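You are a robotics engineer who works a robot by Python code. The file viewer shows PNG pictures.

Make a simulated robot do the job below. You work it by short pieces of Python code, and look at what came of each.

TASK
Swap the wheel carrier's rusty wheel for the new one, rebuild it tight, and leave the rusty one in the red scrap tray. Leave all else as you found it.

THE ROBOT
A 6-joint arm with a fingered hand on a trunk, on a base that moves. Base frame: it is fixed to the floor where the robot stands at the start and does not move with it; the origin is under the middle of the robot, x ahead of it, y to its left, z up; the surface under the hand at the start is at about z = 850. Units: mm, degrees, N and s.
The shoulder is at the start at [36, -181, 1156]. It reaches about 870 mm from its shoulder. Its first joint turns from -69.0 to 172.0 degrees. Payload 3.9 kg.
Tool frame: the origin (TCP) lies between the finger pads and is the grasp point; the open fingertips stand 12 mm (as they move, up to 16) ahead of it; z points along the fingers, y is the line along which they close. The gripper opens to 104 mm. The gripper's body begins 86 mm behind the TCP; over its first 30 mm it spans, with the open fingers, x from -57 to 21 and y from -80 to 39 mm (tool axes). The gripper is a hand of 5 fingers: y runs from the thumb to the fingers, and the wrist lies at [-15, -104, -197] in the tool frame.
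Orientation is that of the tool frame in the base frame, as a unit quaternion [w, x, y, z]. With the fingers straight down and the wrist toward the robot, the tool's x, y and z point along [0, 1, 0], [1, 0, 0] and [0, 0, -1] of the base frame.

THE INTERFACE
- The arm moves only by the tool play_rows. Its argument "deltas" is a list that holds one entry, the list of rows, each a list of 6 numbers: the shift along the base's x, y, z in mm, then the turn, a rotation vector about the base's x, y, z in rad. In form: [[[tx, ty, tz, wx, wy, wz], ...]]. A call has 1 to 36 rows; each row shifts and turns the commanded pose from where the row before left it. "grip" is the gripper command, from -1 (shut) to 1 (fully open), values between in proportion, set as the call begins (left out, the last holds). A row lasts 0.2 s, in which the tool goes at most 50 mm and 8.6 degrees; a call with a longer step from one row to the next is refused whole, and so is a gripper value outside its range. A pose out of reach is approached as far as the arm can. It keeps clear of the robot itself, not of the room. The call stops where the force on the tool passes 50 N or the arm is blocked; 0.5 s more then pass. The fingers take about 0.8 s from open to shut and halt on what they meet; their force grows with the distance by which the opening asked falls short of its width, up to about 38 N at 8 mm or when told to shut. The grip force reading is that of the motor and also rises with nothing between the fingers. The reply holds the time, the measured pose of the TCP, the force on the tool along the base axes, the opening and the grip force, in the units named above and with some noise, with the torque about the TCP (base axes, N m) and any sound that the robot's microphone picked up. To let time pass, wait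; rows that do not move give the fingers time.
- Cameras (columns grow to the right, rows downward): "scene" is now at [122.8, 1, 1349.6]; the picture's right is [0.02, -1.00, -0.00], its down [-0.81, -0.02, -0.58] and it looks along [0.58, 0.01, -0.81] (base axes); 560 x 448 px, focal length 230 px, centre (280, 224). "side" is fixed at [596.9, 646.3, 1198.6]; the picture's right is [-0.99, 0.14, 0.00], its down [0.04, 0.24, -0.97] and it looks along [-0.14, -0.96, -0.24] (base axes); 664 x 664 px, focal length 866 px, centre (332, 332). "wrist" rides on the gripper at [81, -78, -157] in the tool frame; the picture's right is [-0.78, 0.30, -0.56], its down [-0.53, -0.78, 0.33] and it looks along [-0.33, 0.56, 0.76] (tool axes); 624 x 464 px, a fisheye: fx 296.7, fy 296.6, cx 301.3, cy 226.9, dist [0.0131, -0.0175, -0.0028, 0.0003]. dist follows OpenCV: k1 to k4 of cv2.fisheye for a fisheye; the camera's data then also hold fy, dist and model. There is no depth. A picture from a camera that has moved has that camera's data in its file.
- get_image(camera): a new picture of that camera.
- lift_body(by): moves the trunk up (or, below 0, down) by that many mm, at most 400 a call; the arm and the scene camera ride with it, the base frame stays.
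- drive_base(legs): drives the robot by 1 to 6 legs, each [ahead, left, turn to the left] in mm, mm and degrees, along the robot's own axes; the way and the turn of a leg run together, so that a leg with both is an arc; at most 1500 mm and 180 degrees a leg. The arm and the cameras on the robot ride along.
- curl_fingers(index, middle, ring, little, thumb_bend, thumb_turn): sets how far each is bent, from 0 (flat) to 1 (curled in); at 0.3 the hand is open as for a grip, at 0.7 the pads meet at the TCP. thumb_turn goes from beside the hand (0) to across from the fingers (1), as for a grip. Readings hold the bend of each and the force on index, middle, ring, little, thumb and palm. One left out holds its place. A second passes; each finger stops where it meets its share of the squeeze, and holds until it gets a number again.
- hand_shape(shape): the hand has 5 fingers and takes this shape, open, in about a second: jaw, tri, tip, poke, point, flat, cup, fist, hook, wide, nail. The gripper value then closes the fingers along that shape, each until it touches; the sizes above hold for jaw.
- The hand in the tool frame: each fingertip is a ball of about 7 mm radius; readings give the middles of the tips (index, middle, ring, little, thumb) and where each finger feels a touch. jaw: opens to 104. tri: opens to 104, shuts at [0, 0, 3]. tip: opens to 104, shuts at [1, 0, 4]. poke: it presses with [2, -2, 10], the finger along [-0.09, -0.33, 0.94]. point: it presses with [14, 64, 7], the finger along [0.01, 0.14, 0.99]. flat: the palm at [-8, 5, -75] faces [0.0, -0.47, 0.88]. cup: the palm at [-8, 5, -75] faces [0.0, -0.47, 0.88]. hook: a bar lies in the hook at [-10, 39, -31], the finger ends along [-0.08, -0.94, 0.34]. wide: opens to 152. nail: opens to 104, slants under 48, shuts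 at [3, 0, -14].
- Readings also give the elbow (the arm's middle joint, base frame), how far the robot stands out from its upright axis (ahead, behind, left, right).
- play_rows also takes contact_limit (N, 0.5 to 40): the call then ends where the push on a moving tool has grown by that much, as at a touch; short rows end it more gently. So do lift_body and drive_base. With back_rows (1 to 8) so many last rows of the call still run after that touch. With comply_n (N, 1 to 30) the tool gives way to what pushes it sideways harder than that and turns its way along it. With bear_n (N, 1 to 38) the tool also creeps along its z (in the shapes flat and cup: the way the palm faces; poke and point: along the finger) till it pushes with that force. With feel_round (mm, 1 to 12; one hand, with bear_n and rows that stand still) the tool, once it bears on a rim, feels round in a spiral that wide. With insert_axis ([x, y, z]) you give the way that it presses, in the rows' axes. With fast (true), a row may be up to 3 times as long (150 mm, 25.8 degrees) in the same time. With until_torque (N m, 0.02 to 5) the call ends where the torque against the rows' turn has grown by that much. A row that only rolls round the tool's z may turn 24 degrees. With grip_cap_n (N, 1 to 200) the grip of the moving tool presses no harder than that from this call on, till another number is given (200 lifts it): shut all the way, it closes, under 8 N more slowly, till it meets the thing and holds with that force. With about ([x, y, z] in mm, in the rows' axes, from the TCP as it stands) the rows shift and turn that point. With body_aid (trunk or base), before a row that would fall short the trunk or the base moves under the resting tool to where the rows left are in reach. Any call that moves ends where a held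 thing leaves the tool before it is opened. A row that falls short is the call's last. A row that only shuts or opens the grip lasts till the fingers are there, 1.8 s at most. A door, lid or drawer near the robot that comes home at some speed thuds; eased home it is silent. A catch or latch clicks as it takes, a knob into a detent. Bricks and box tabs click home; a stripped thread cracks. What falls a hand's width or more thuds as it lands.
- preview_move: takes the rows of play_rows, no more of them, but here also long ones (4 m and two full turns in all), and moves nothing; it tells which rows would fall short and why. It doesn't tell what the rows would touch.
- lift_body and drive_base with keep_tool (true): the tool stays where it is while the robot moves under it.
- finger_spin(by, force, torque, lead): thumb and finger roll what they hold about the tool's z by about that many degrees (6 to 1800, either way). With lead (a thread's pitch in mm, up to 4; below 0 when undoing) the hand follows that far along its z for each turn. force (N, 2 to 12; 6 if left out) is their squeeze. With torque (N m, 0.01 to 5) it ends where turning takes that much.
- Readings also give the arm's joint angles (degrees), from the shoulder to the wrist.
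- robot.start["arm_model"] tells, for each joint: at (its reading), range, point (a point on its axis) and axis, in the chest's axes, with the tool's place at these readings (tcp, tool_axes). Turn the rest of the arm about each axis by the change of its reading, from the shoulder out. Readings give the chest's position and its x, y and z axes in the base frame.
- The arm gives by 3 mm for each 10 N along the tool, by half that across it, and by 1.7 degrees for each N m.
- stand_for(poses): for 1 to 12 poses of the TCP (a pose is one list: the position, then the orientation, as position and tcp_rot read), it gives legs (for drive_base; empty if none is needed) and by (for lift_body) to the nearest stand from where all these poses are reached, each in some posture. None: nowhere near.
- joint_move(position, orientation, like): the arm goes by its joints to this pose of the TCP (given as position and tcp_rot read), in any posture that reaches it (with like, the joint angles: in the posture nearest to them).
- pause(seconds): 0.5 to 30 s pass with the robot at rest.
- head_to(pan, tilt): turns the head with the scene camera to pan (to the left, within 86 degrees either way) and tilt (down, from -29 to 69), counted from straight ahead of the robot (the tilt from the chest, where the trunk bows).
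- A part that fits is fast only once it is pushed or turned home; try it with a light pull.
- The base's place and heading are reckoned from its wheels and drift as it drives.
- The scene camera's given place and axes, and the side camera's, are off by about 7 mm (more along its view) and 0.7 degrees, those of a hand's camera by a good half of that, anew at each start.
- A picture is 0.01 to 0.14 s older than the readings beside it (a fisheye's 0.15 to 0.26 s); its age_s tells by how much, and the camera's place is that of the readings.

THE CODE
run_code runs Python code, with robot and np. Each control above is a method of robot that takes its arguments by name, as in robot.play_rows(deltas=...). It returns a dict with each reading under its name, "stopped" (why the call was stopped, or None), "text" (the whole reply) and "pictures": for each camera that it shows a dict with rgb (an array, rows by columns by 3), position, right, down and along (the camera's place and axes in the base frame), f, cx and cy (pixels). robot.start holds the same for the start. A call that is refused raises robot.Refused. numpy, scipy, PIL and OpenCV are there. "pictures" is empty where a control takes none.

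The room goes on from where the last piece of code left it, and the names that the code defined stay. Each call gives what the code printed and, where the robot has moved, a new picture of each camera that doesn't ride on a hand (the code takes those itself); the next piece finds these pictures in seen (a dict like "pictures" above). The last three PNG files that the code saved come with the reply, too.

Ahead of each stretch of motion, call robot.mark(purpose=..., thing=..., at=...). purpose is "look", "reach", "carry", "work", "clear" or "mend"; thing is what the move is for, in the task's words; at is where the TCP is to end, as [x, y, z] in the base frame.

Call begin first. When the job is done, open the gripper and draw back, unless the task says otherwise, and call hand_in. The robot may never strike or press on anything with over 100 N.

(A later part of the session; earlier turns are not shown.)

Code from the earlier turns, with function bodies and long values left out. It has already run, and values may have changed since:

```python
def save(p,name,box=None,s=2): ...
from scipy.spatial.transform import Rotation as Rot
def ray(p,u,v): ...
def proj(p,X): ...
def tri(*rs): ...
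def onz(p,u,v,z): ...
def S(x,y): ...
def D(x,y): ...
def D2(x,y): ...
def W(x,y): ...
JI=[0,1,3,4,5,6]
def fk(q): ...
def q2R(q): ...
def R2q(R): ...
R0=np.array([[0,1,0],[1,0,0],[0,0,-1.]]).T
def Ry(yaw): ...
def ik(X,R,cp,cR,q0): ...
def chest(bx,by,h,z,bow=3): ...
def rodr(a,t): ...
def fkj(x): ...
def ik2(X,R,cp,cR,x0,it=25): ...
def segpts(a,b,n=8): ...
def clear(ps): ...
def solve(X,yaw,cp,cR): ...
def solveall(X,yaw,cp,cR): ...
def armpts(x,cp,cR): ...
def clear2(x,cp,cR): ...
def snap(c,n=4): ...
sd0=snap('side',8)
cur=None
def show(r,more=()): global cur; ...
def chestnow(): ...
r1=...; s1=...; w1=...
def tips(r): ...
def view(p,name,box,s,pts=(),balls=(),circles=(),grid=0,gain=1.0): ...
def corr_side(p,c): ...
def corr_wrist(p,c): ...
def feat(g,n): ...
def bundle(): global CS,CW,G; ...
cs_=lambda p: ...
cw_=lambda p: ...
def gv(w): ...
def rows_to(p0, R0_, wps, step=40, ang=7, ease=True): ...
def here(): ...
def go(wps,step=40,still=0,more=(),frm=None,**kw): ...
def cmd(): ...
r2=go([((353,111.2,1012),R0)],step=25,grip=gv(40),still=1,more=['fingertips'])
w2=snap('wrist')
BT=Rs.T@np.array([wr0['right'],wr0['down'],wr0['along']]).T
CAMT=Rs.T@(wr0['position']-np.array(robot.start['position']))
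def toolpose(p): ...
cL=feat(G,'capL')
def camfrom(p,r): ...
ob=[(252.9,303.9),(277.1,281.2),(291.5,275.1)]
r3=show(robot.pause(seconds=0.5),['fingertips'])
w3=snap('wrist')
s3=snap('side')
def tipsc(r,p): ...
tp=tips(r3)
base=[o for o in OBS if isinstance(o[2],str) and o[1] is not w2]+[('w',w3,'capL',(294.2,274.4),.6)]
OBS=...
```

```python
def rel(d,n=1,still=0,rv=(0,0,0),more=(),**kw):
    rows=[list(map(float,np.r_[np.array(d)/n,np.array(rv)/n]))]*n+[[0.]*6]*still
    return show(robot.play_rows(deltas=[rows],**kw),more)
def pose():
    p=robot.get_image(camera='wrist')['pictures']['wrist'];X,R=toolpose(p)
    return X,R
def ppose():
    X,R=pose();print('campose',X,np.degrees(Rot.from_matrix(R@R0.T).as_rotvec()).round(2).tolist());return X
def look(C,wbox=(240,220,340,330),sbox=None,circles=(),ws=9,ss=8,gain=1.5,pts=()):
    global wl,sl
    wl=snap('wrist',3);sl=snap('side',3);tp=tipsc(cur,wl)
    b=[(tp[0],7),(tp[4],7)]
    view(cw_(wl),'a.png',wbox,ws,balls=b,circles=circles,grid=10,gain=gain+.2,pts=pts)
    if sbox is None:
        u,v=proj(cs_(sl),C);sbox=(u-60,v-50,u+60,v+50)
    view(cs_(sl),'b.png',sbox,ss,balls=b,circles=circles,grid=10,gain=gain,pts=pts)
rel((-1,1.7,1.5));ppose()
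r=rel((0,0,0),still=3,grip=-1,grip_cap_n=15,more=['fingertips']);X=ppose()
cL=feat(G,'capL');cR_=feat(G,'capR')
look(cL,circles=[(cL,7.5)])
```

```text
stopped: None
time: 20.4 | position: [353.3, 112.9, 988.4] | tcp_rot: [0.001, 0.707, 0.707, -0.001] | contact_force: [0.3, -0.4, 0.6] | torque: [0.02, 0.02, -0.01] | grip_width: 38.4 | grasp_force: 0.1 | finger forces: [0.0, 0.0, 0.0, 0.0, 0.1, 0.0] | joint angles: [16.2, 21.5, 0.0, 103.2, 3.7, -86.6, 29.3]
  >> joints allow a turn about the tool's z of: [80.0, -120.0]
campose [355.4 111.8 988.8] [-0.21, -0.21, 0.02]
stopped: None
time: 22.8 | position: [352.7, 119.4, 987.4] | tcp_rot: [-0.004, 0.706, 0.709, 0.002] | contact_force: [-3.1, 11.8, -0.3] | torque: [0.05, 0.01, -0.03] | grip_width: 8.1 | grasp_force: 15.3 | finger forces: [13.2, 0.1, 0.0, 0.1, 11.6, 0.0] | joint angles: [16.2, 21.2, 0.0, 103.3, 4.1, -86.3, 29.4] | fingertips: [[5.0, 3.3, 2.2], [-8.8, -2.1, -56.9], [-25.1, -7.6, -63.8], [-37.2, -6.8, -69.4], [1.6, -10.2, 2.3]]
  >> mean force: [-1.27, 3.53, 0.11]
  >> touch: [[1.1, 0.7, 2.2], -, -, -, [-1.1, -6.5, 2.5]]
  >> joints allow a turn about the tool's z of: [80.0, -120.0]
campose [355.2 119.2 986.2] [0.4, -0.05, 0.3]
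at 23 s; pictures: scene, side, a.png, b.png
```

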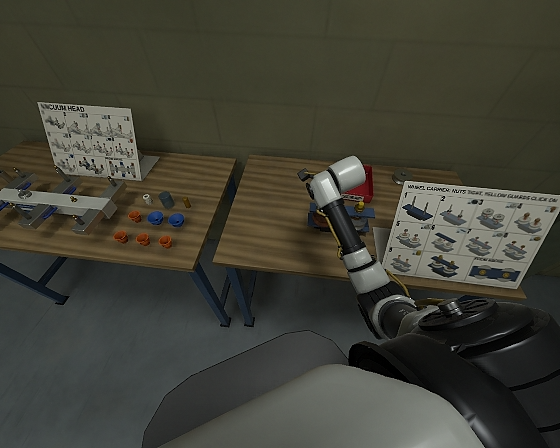

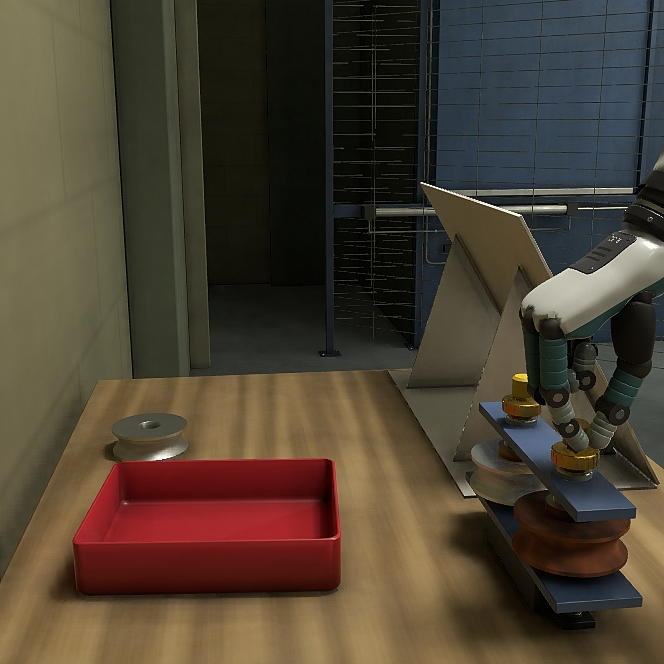

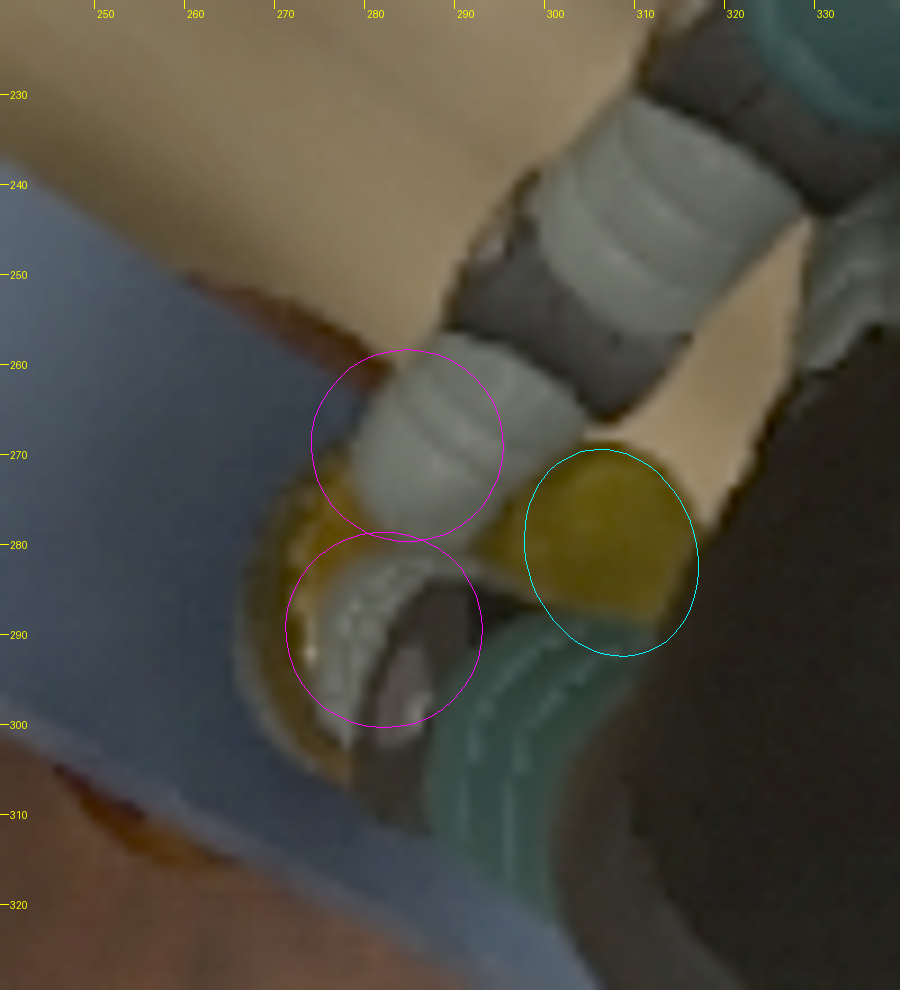

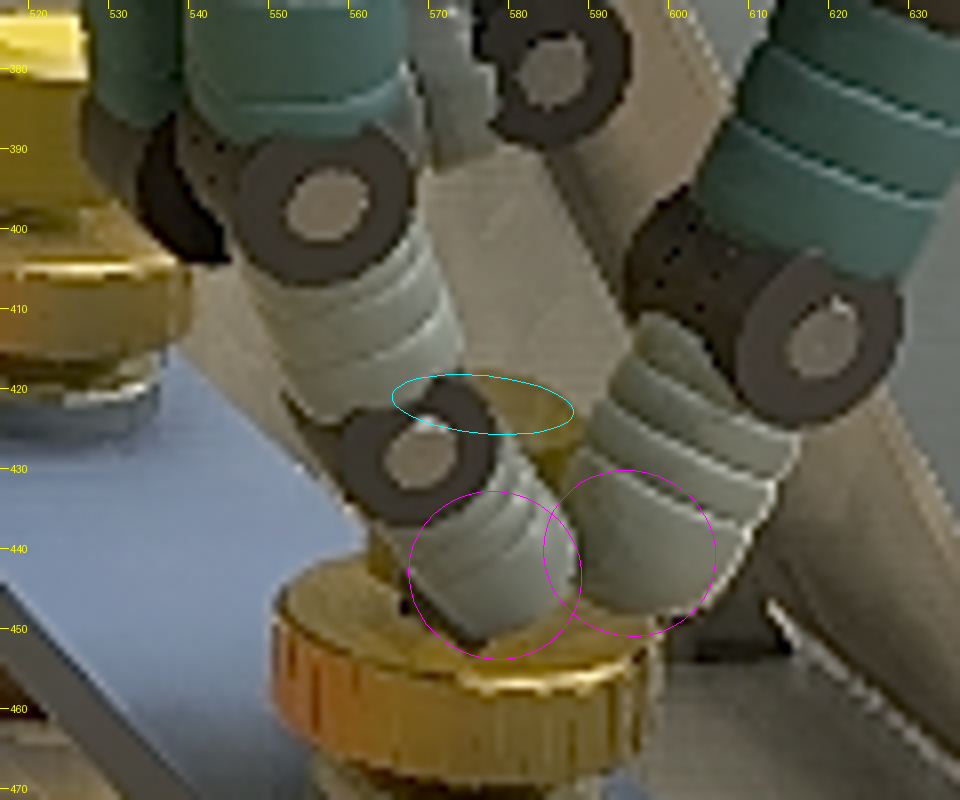

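```python
robot.mark(purpose='mend',thing='yellow guard over the rusty wheel',at=[352.5,109.5,988.5])
r=robot.play_rows(deltas=[[[0,0,0,0,0,0],[0,0,0,0,0,0],[-0.5,-3.0,0.3,0,0,0],[0,0,0,0,0,0]]],grip=gv(30));show(r,['fingertips']);ppose()
r=rel((0,0,0),still=0,grip=-1,grip_cap_n=5,more=['fingertips']);X=ppose()
look(cL,circles=[(cL,7.5)])
```

```text
stopped: None
time: 26.0 | position: [351.8, 109.2, 986.2] | tcp_rot: [0.001, 0.705, 0.709, -0.001] | contact_force: [-0.3, 0.6, 0.1] | torque: [-0.02, -0.02, 0.01] | grip_width: 31.4 | grasp_force: 0.0 | finger forces: [0.0, 0.1, 0.1, 0.0, 0.1, 0.1] | joint angles: [15.6, 22.0, 0.0, 103.7, 4.3, -86.3, 29.3] | fingertips: [[-0.3, 23.2, 3.9], [-8.8, -3.9, -47.2], [-25.2, -6.6, -55.8], [-36.0, -9.4, -62.4], [-0.2, -23.4, 3.0]]
  >> joints allow a turn about the tool's z of: [80.0, -120.0]
campose [354.2 107.2 987.6] [-0.19, -0.26, 0.53]
stopped: None
time: 27.6 | position: [351.9, 109.2, 986.4] | tcp_rot: [0.002, 0.705, 0.709, -0.001] | contact_force: [-0.5, -0.4, -0.7] | torque: [0.0, -0.01, -0.02] | grip_width: 12.6 | grasp_force: 4.9 | finger forces: [4.4, 0.1, 0.0, 0.0, 4.3, 0.0] | joint angles: [15.7, 22.0, 0.0, 103.7, 4.2, -86.3, 29.3] | fingertips: [[-0.6, 14.5, 4.3], [-9.1, -1.8, -52.0], [-25.0, -7.4, -59.2], [-35.7, -7.9, -66.2], [-0.6, -14.5, 2.5]]
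  >> mean force: [-0.01, -0.14, 0.03]
  >> touch: [[2.1, 9.8, 4.8], -, -, -, [2.0, -7.9, 3.5]]
  >> joints allow a turn about the tool's z of: [80.0, -120.0]
campose [354.3 107.4 987.8] [-0.26, -0.26, 0.47]
at 28 s; pictures: scene, side, a.png, b.png
```

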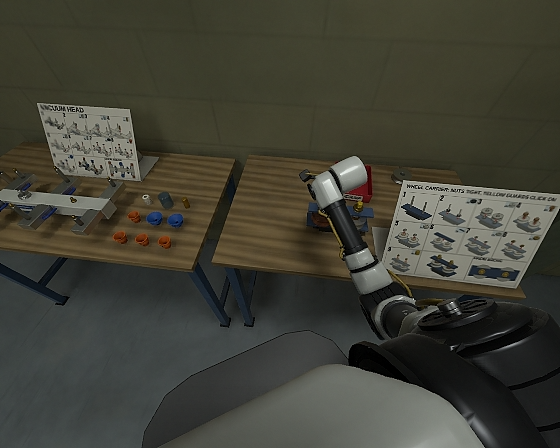

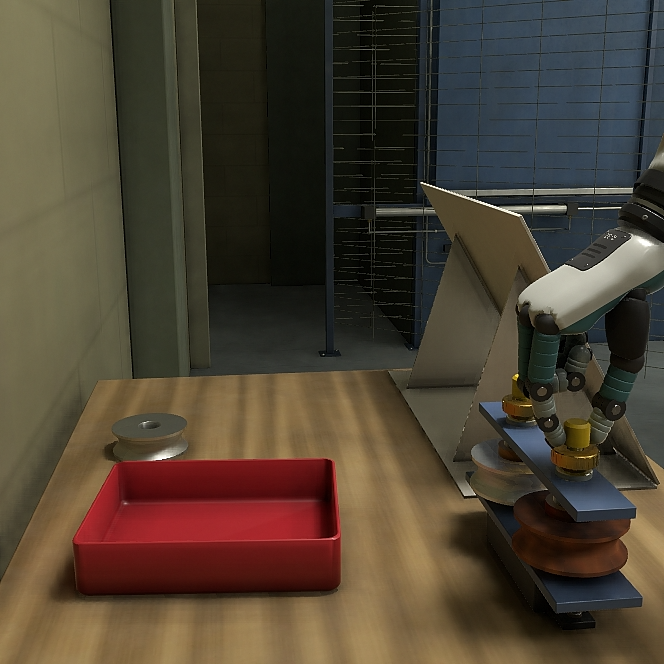

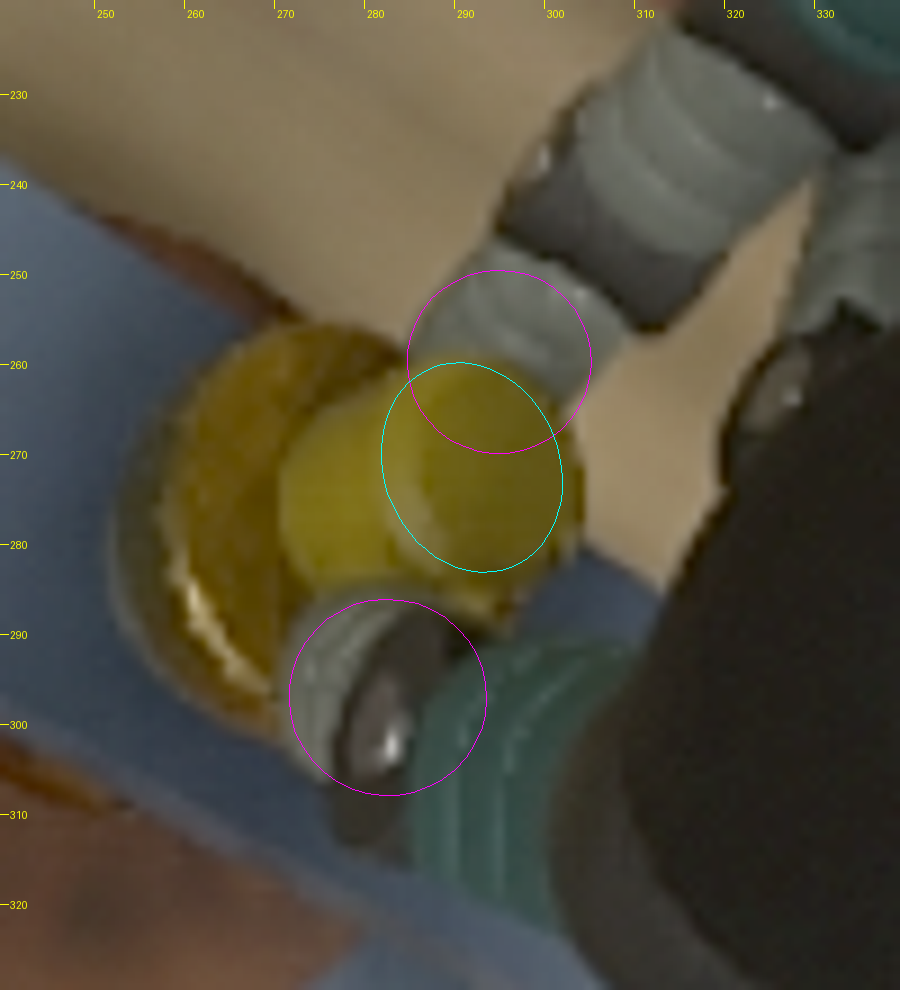

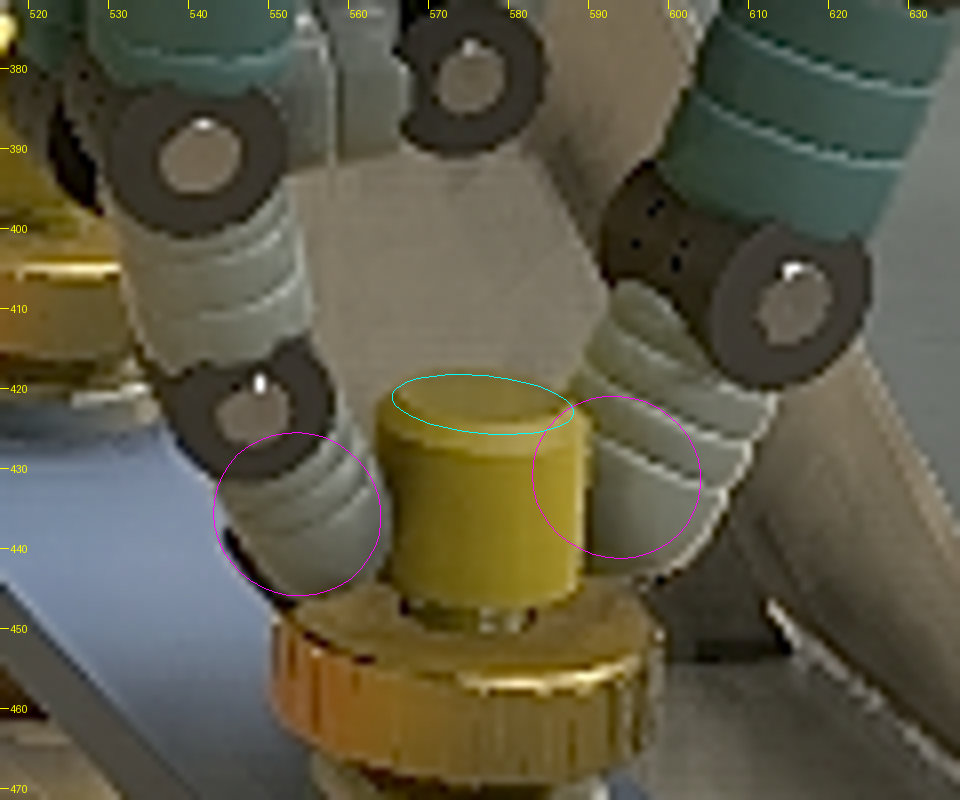

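```python
r=robot.play_rows(deltas=[[[0,0,0,0,0,0],[0.3,1.8,0.8,0,0,0],[0,0,0,0,0,0]]],grip=gv(22));show(r,['fingertips']);ppose()
r=rel((0,0,0),still=0,grip=-1,grip_cap_n=7,more=['fingertips']);X=ppose()
look(cL,circles=[(cL,7.5)])
```

```text
stopped: None
time: 29.0 | position: [352.6, 110.9, 988.0] | tcp_rot: [0.002, 0.705, 0.709, -0.001] | contact_force: [0.2, -0.5, 0.2] | torque: [-0.06, 0.0, 0.03] | grip_width: 22.2 | grasp_force: 0.0 | finger forces: [0.0, 0.1, 0.0, 0.0, 0.1, 0.0] | joint angles: [16.1, 21.7, 0.0, 103.4, 4.0, -86.4, 29.1] | fingertips: [[-0.4, 19.4, 3.2], [-7.5, -3.5, -46.2], [-25.3, -7.5, -56.1], [-36.2, -8.9, -61.1], [-0.4, -19.5, 3.5]]
  >> joints allow a turn about the tool's z of: [80.0, -120.0]
campose [356.2 110.5 987.7] [-0.18, -0.38, 0.39]
stopped: None
time: 30.4 | position: [352.1, 110.7, 987.8] | tcp_rot: [0.002, 0.705, 0.709, -0.001] | contact_force: [-0.5, -1.2, 0.0] | torque: [0.0, -0.01, 0.01] | grip_width: 12.9 | grasp_force: 7.1 | finger forces: [6.3, 0.0, 0.1, 0.1, 6.7, 0.0] | joint angles: [16.0, 21.6, 0.0, 103.5, 3.9, -86.4, 29.1] | fingertips: [[-0.2, 12.7, 3.9], [-8.0, -4.6, -53.5], [-25.7, -7.4, -61.8], [-35.7, -8.5, -67.3], [-1.1, -14.4, 3.5]]
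  >> mean force: [-0.16, -0.58, 0.0]
  >> touch: [[-0.5, 9.5, 4.1], -, -, -, [0.9, -9.1, 2.9]]
  >> joints allow a turn about the tool's z of: [80.0, -120.0]
campose [355.7 110.3 987.4] [-0.18, -0.37, 0.42]
at 30 s; pictures: scene, side, a.png, b.png
```

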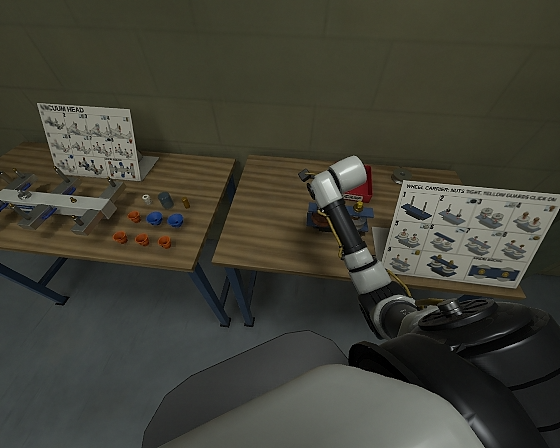

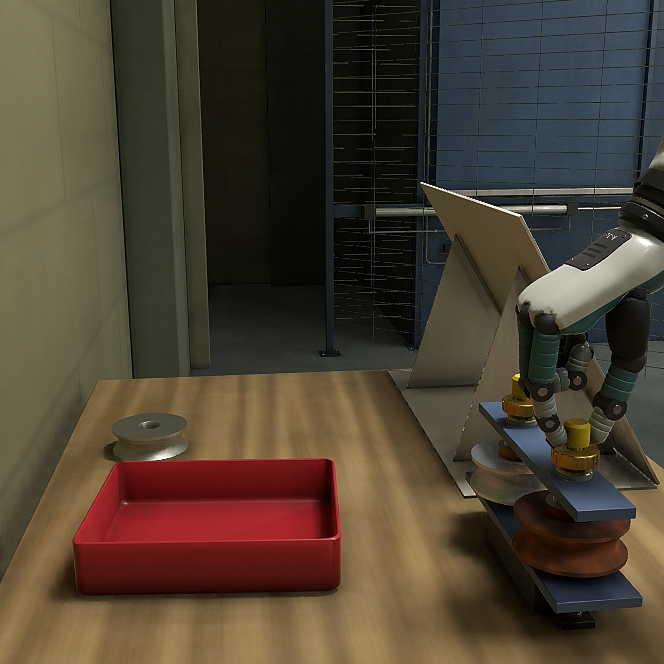

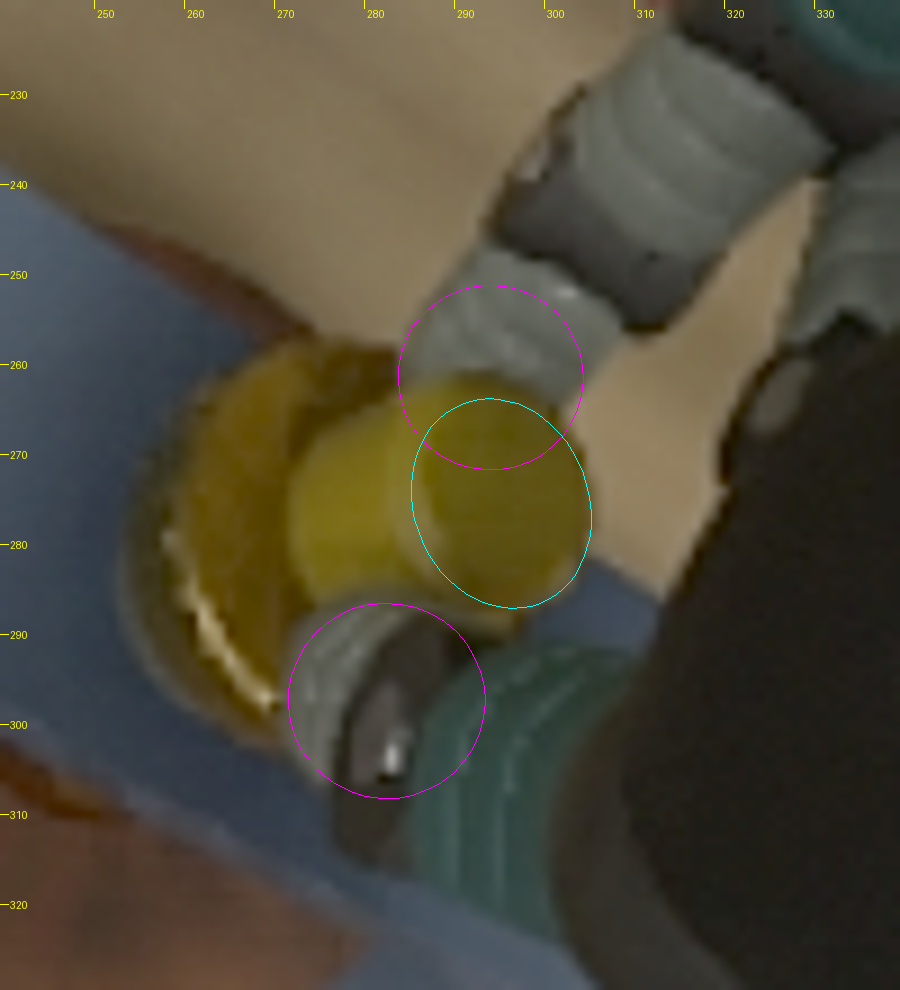

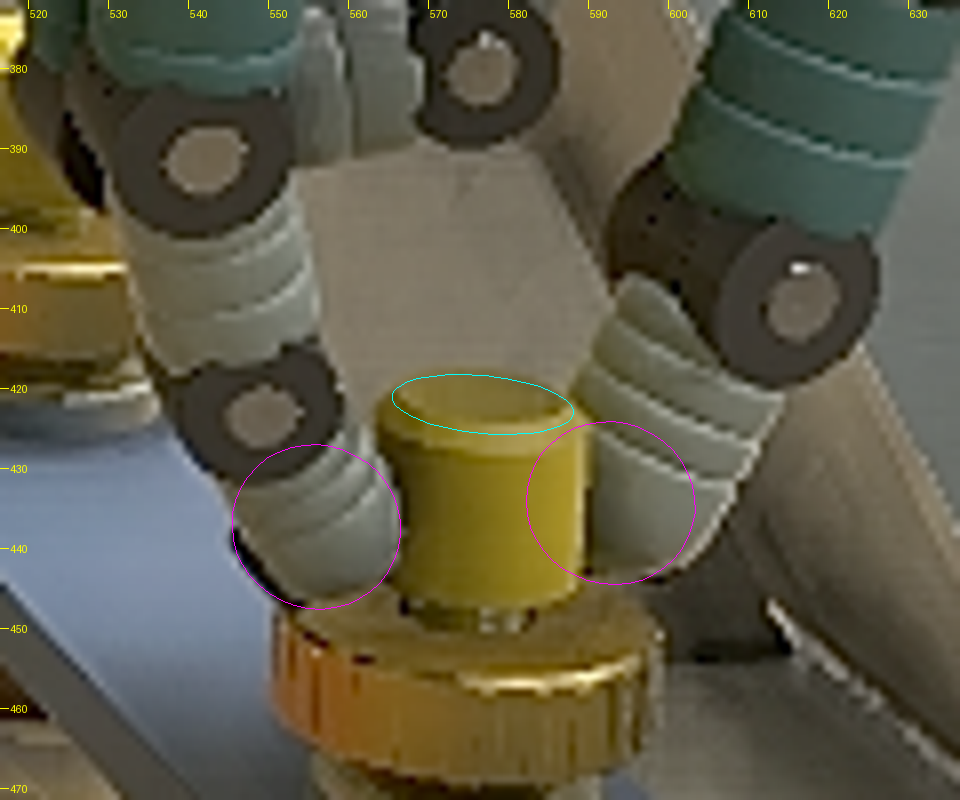

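```python
robot.mark(purpose='work',thing='yellow guard over the rusty wheel',at=[352,111,1010])
gripL=np.array(cur['position'])
r=robot.play_rows(deltas=[[[0,0,1,0,0,0]]+[[0,0,2,0,0,0]]*4+[[0,0,0,0,0,0]]],grip=-1,grip_cap_n=10);show(r,['fingertips']);ppose()
look(cL,circles=[(cL,7.5)])
```

```text
stopped: None
time: 32.0 | position: [352.4, 111.7, 996.8] | tcp_rot: [0.001, 0.705, 0.709, -0.001] | contact_force: [-0.6, 0.2, 0.2] | torque: [0.01, 0.03, 0.0] | grip_width: 10.3 | grasp_force: 4.0 | finger forces: [4.1, 0.0, 0.0, 0.0, 3.9, 0.1] | joint angles: [16.8, 21.9, 0.0, 104.3, 4.3, -88.0, 29.0] | fingertips: [[0.0, 13.1, 5.5], [-8.2, -2.6, -56.9], [-24.8, -5.2, -63.3], [-37.1, -6.9, -70.3], [0.6, -13.6, 2.3]]
  >> touch: [[0.2, 7.7, 3.9], -, -, -, [1.3, -9.3, 2.7]]
  >> joints allow a turn about the tool's z of: [80.0, -120.0]
  >> heard: pop
campose [355.  111.1 997.2] [-0.12, -0.18, 0.4]
at 32 s; pictures: scene, side, a.png, b.png
```

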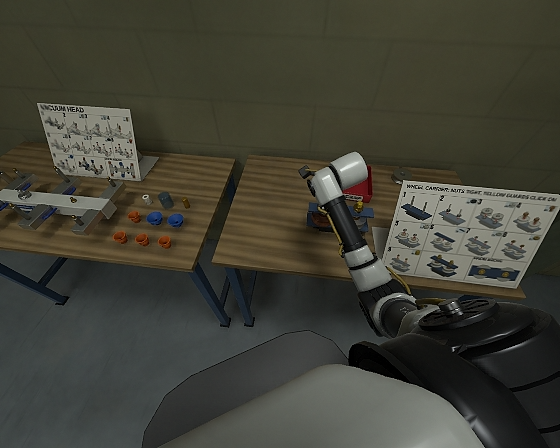

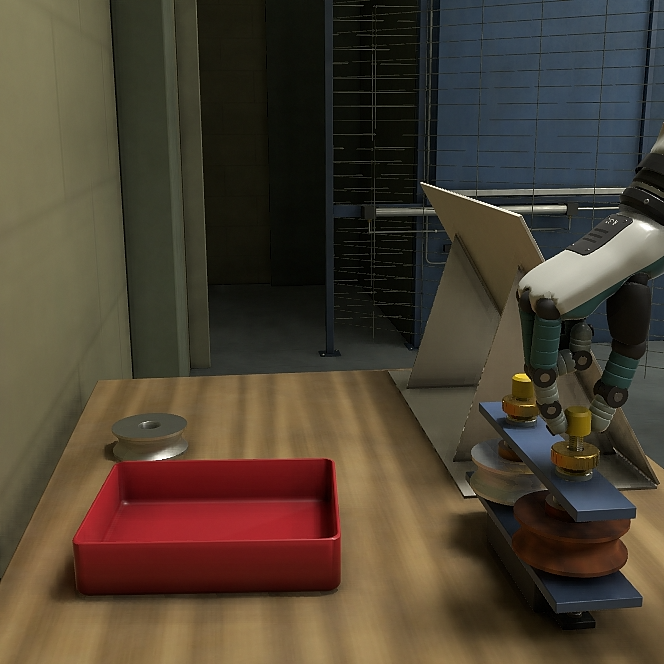

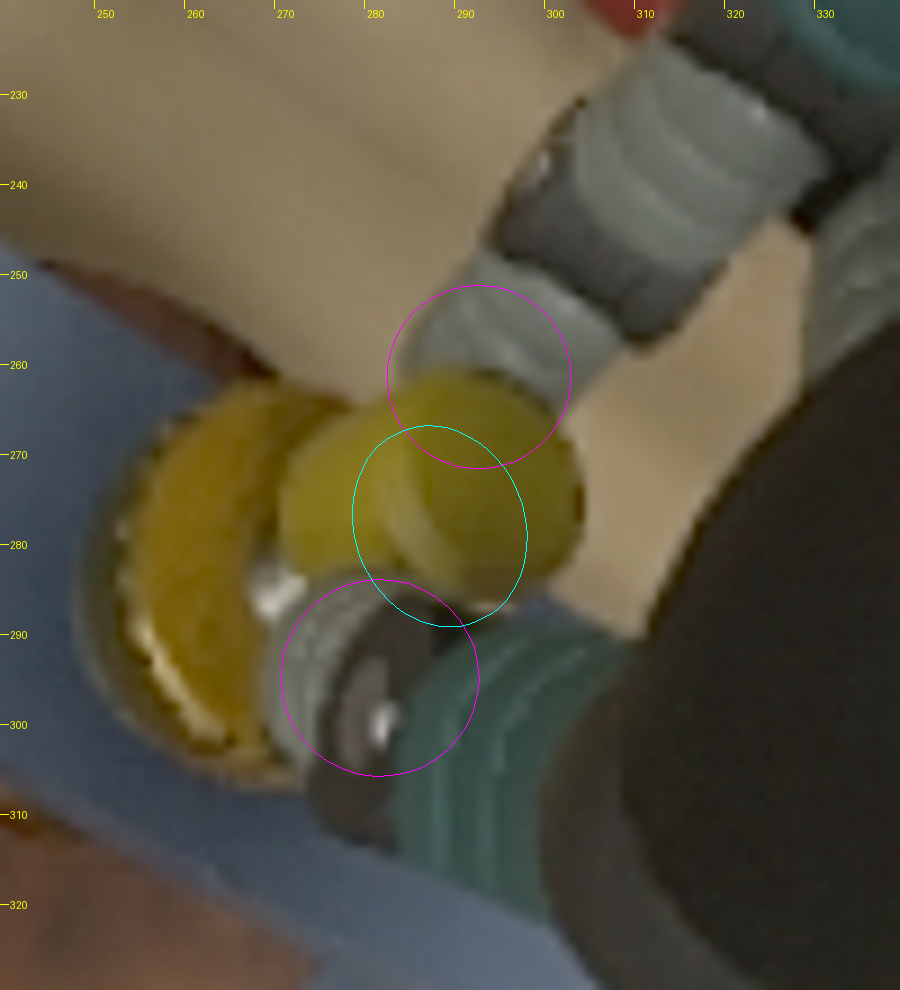

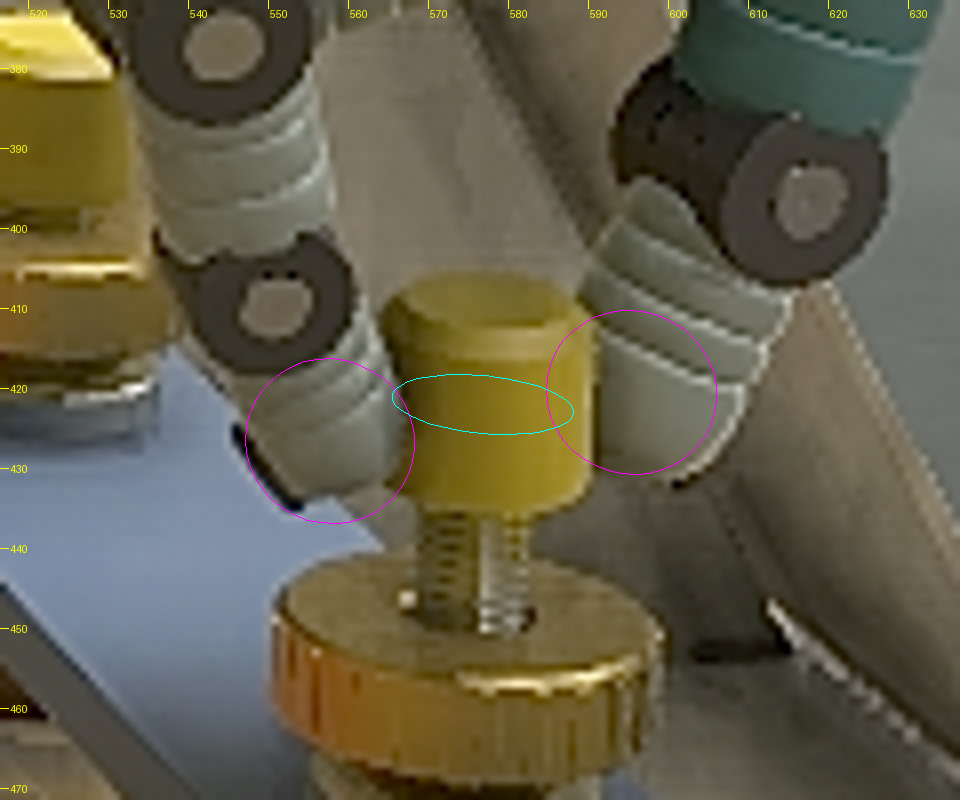

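```python
cp,cR=chestnow()
for X in [(405,290,865),(405,235,865),(315,290,865),(315,235,865),(230,250,865),(230,250,1000),(235,150,865),(235,150,1010)]:
    m,x,ps=solve(X,0,cp,cR);print(X,round(m,1),x.round())
PARK={'gL':np.array([410,290.]),'gR':np.array([410,240.]),'nL':np.array([330,300.]),'nR':np.array([330,245.])}
robot.mark(purpose='carry',thing='yellow guard (left)',at=[410,290,860])
p=np.array(cur['position'])
r=go([(p+[0,0,8],None,8),(p+[0,0,20],None,12),((362,145,1022),R0,25),((385,215,1000),R0,38),((405,275,935),R0,38),((410,290,890),R0,25),((410,290,872),R0,12)],still=2)
ppose()
wl=snap('wrist',3);view(cw_(wl),'a.png',(240,220,340,330),8,grid=10,gain=1.6)
```

```text
(405, 290, 865) 20.5 [ 36.  -2.  51. -23. -56.  37.]
(405, 235, 865) 25.7 [ 30.   3.  61. -16. -59.  32.]
(315, 290, 865) 14.1 [ 20.  -9.  76. -28. -65.  34.]
(315, 235, 865) 20.2 [ 15.  -3.  84. -21. -67.  31.]
(230, 250, 865) 9.9 [  4. -13.  97. -30. -68.  28.]
(230, 250, 1000) 5.3 [ 13. -18. 113. -33. -90.  16.]
(235, 150, 865) 26.8 [ -4.   4. 107. -15. -71.  31.]
(235, 150, 1010) 16.2 [  7.   5. 125. -12. -99.  24.]
stopped: None
time: 35.3 | position: [411.7, 288.9, 873.6] | tcp_rot: [0.001, 0.708, 0.706, 0.0] | contact_force: [-0.5, 0.1, -1.1] | torque: [0.0, -0.01, 0.0] | grip_width: 13.5 | grasp_force: 4.3 | finger forces: [4.1, 0.0, 0.0, 0.0, 4.1, 0.1] | joint angles: [36.5, -2.1, 0.0, 52.3, -22.8, -57.2, 36.3]
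  >> mean force: [0.16, -0.27, -0.18]
  >> touch: [[0.3, 8.3, 4.1], -, -, -, [0.8, -10.0, 3.2]]
  >> joints allow a turn about the tool's z of: [40.0, -70.0]
campose [412.7 289.3 874. ] [-0.17, -0.2, -0.15]
at 35 s; pictures: scene, side, a.png
```

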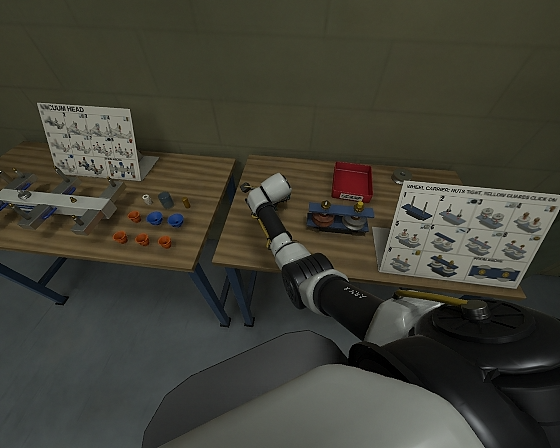

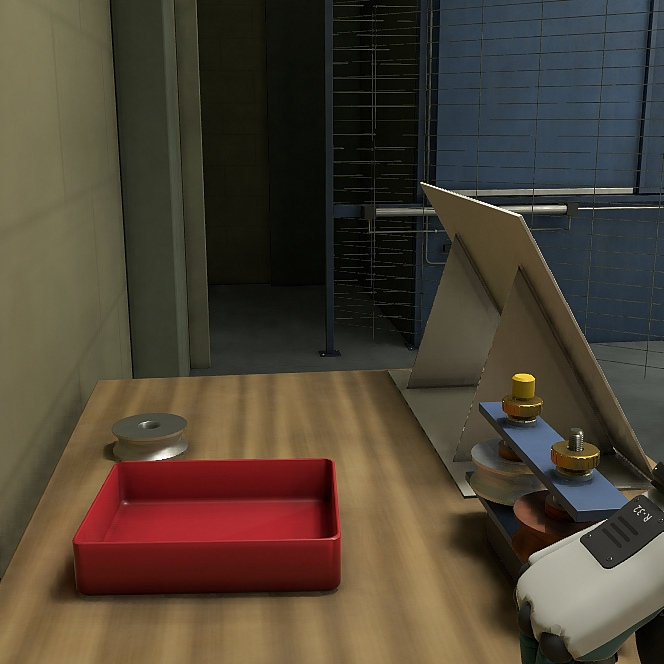

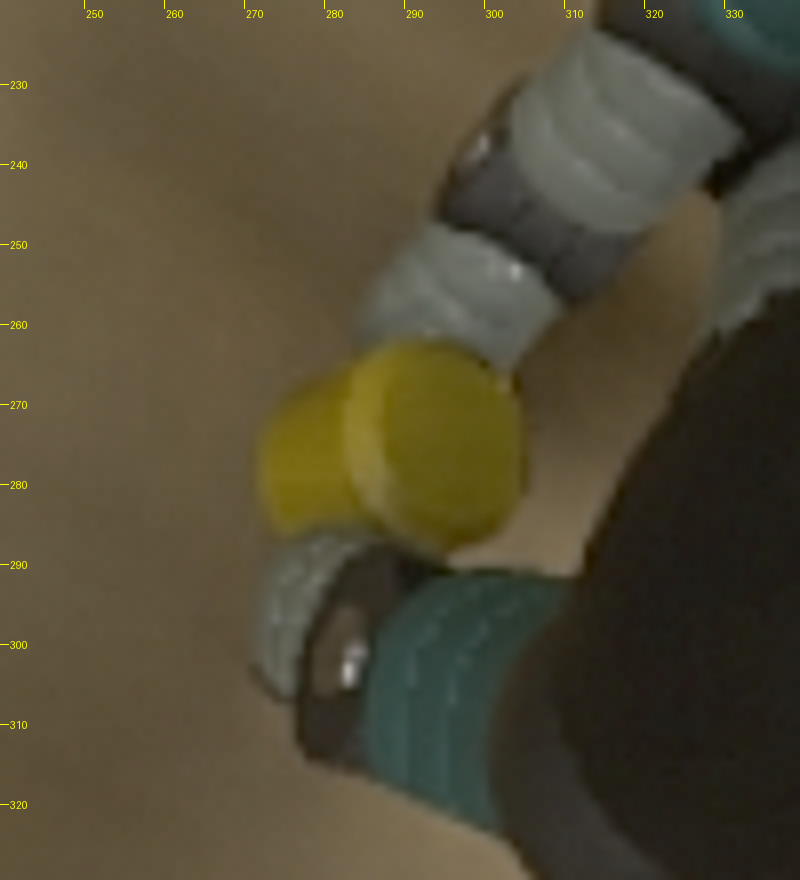

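```python
r=rel((0,0,-18),n=9,contact_limit=2.0,more=['fingertips']);ppose()
wl=snap('wrist',3);view(cw_(wl),'a.png',(240,220,340,330),8,grid=10,gain=1.6)
```

```text
stopped: stopped in row 8: the force on the tool changed by as much as was asked; the commanded pose now lies on the row's line, as far along as the tool got
time: 37.4 | position: [411.5, 287.8, 862.7] | tcp_rot: [0.001, 0.708, 0.706, 0.0] | contact_force: [-0.1, 0.9, -0.2] | torque: [0.01, 0.02, -0.05] | grip_width: 12.4 | grasp_force: 5.6 | finger forces: [5.2, 0.1, 0.1, 0.0, 4.8, 0.0] | joint angles: [36.5, -2.0, 0.0, 49.9, -23.3, -55.1, 37.3] | fingertips: [[0.5, 13.4, 3.5], [-7.8, -2.3, -57.9], [-24.8, -5.2, -63.3], [-37.3, -6.0, -68.2], [-0.4, -13.7, 2.9]]
  >> touch: [[-0.3, 7.8, 3.5], -, -, -, [1.2, -9.5, 2.5]]
  >> joints allow a turn about the tool's z of: [40.0, -70.0]
  >> stopped in row 8: the force on the tool changed by as much as was asked; the commanded pose now lies on the row's line, as far along as the tool got
campose [413.1 288.2 862.9] [-0.14, -0.27, -0.13]
at 37 s; pictures: scene, side, a.png
```

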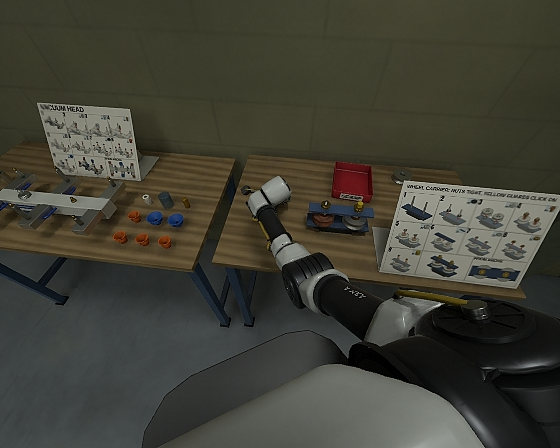

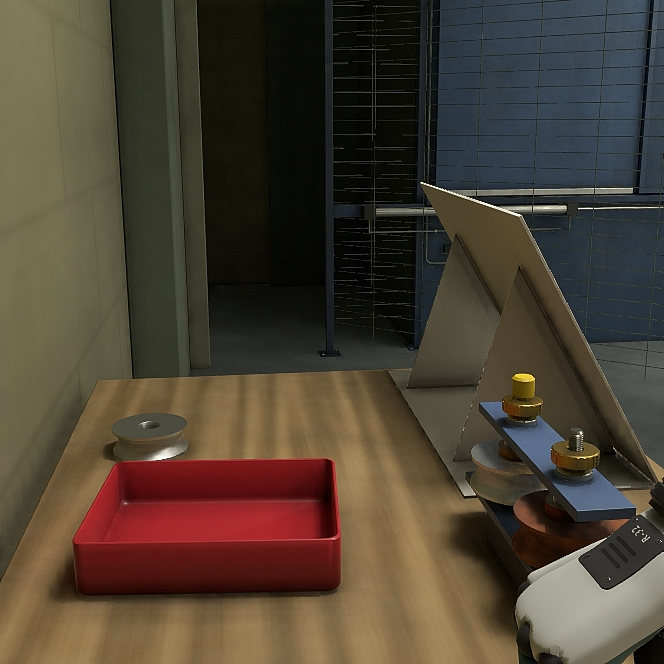

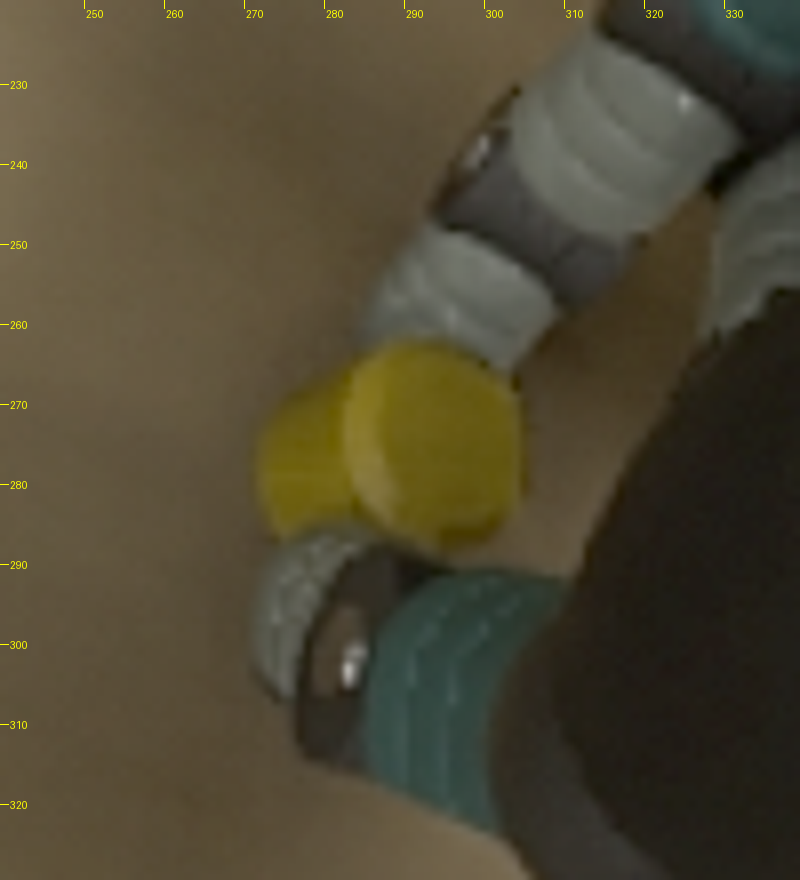

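```python
o1,d1=ray(cw_(w1),866/2-.5,833/2-.5);_,d2=ray(cw_(w1),645/2-.5,922/2-.5);n=np.cross(d1,d2)
for uv in [(521,214),(590,350),(659,484)]:
    o,d=ray(cs_(sd0),*uv);t=(o1-o)@n/(d@n);print(o+t*d)
print('base corner',tri(ray(cw_(w1),641/2,742/2),ray(cs_(sd0),465,496)), onz(cs_(sd0),465,496,852), onz(cs_(sd0),659,486,852))
print('gusset',onz(cs_(sd0),453,460,854),onz(cw_(w1),719/2,757/2,854))
print('table front edge',[onz(cw_(w1),u/2,v/2,851) for u,v in [(10,735),(150,825),(330,915)]])
print('table left edge',[onz(cw_(w1),u/2,v/2,851) for u,v in [(338,66),(150,210),(10,345)]])
```

```text
[ 330.4  -80.8 1115.6]
[258.6 -80.4 990.5]
[179.9 -78.6 854.4]
base corner (array([ 357.4, -102.3,  837.9]), [8.4, 8.4]) [370.4 -84.8 852. ] [179.4 -79.1 852. ]
gusset [ 358.7 -167.3  854. ] [ 358.6 -168.7  854. ]
table front edge [array([154.3, 317.4, 851. ]), array([159.2, 214.2, 851. ]), array([153.6,  92.8, 851. ])]
table left edge [array([770.8, 457.9, 851. ]), array([505.9, 451.2, 851. ]), array([356.2, 461. , 851. ])]
at 37 s; pictures: none, as the robot has not moved
```

```python
LOG={}
robot.mark(purpose='clear',thing='yellow guard (left)',at=[411,288,890])
pl=np.array(cur['position'])
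r=rel((0,0,0),still=1,grip=gv(36))
wl=snap('wrist',3);LOG['gL']=dict(pos=np.array(r['position']),w=wl)
view(cw_(wl),'c.png',(240,220,340,330),8,grid=10,gain=1.6)
robot.mark(purpose='reach',thing='yellow guard over the good wheel',at=[350.3,1.7,988])
p=np.array(cur['position'])
r=go([(p+[0,0,25],R0,13),((405,275,950),R0,35),((390,215,1015),R0,42),((362,90,1028),R0,45),((352,15,1022),R0,38),((350.3,1.7,1010),R0,12)],still=3)
ppose();look(cR_,wbox=(230,230,330,340),circles=[(cR_,7.5)])
```

```text
stopped: None
time: 39.0 | position: [411.0, 288.2, 862.7] | tcp_rot: [0.001, 0.708, 0.706, 0.0] | contact_force: [0.6, 0.8, 0.3] | torque: [0.05, 0.01, 0.0] | grip_width: 37.5 | grasp_force: 0.1 | finger forces: [0.1, 0.0, 0.0, 0.0, 0.0, 0.0] | joint angles: [36.5, -2.1, 0.0, 49.9, -23.4, -55.1, 37.3]
  >> mean force: [0.24, -0.11, 0.09]
  >> joints allow a turn about the tool's z of: [40.0, -70.0]
stopped: None
time: 43.1 | position: [350.9, 2.3, 1009.6] | tcp_rot: [0.001, 0.708, 0.706, 0.0] | contact_force: [0.0, 0.1, 0.3] | torque: [0.0, 0.04, -0.01] | grip_width: 37.5 | grasp_force: 0.0 | finger forces: [0.0, 0.0, 0.0, 0.0, 0.0, 0.0] | joint angles: [0.6, 52.4, 0.0, 109.7, 28.2, -75.6, 44.8]
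  >> mean force: [-0.13, -0.01, -0.03]
  >> joints allow a turn about the tool's z of: [70.0, -110.0]
campose [ 353.1    2.5 1010.2] [-0.2, -0.28, -0.02]
at 43 s; pictures: scene, side, c.png, a.png, b.png
```

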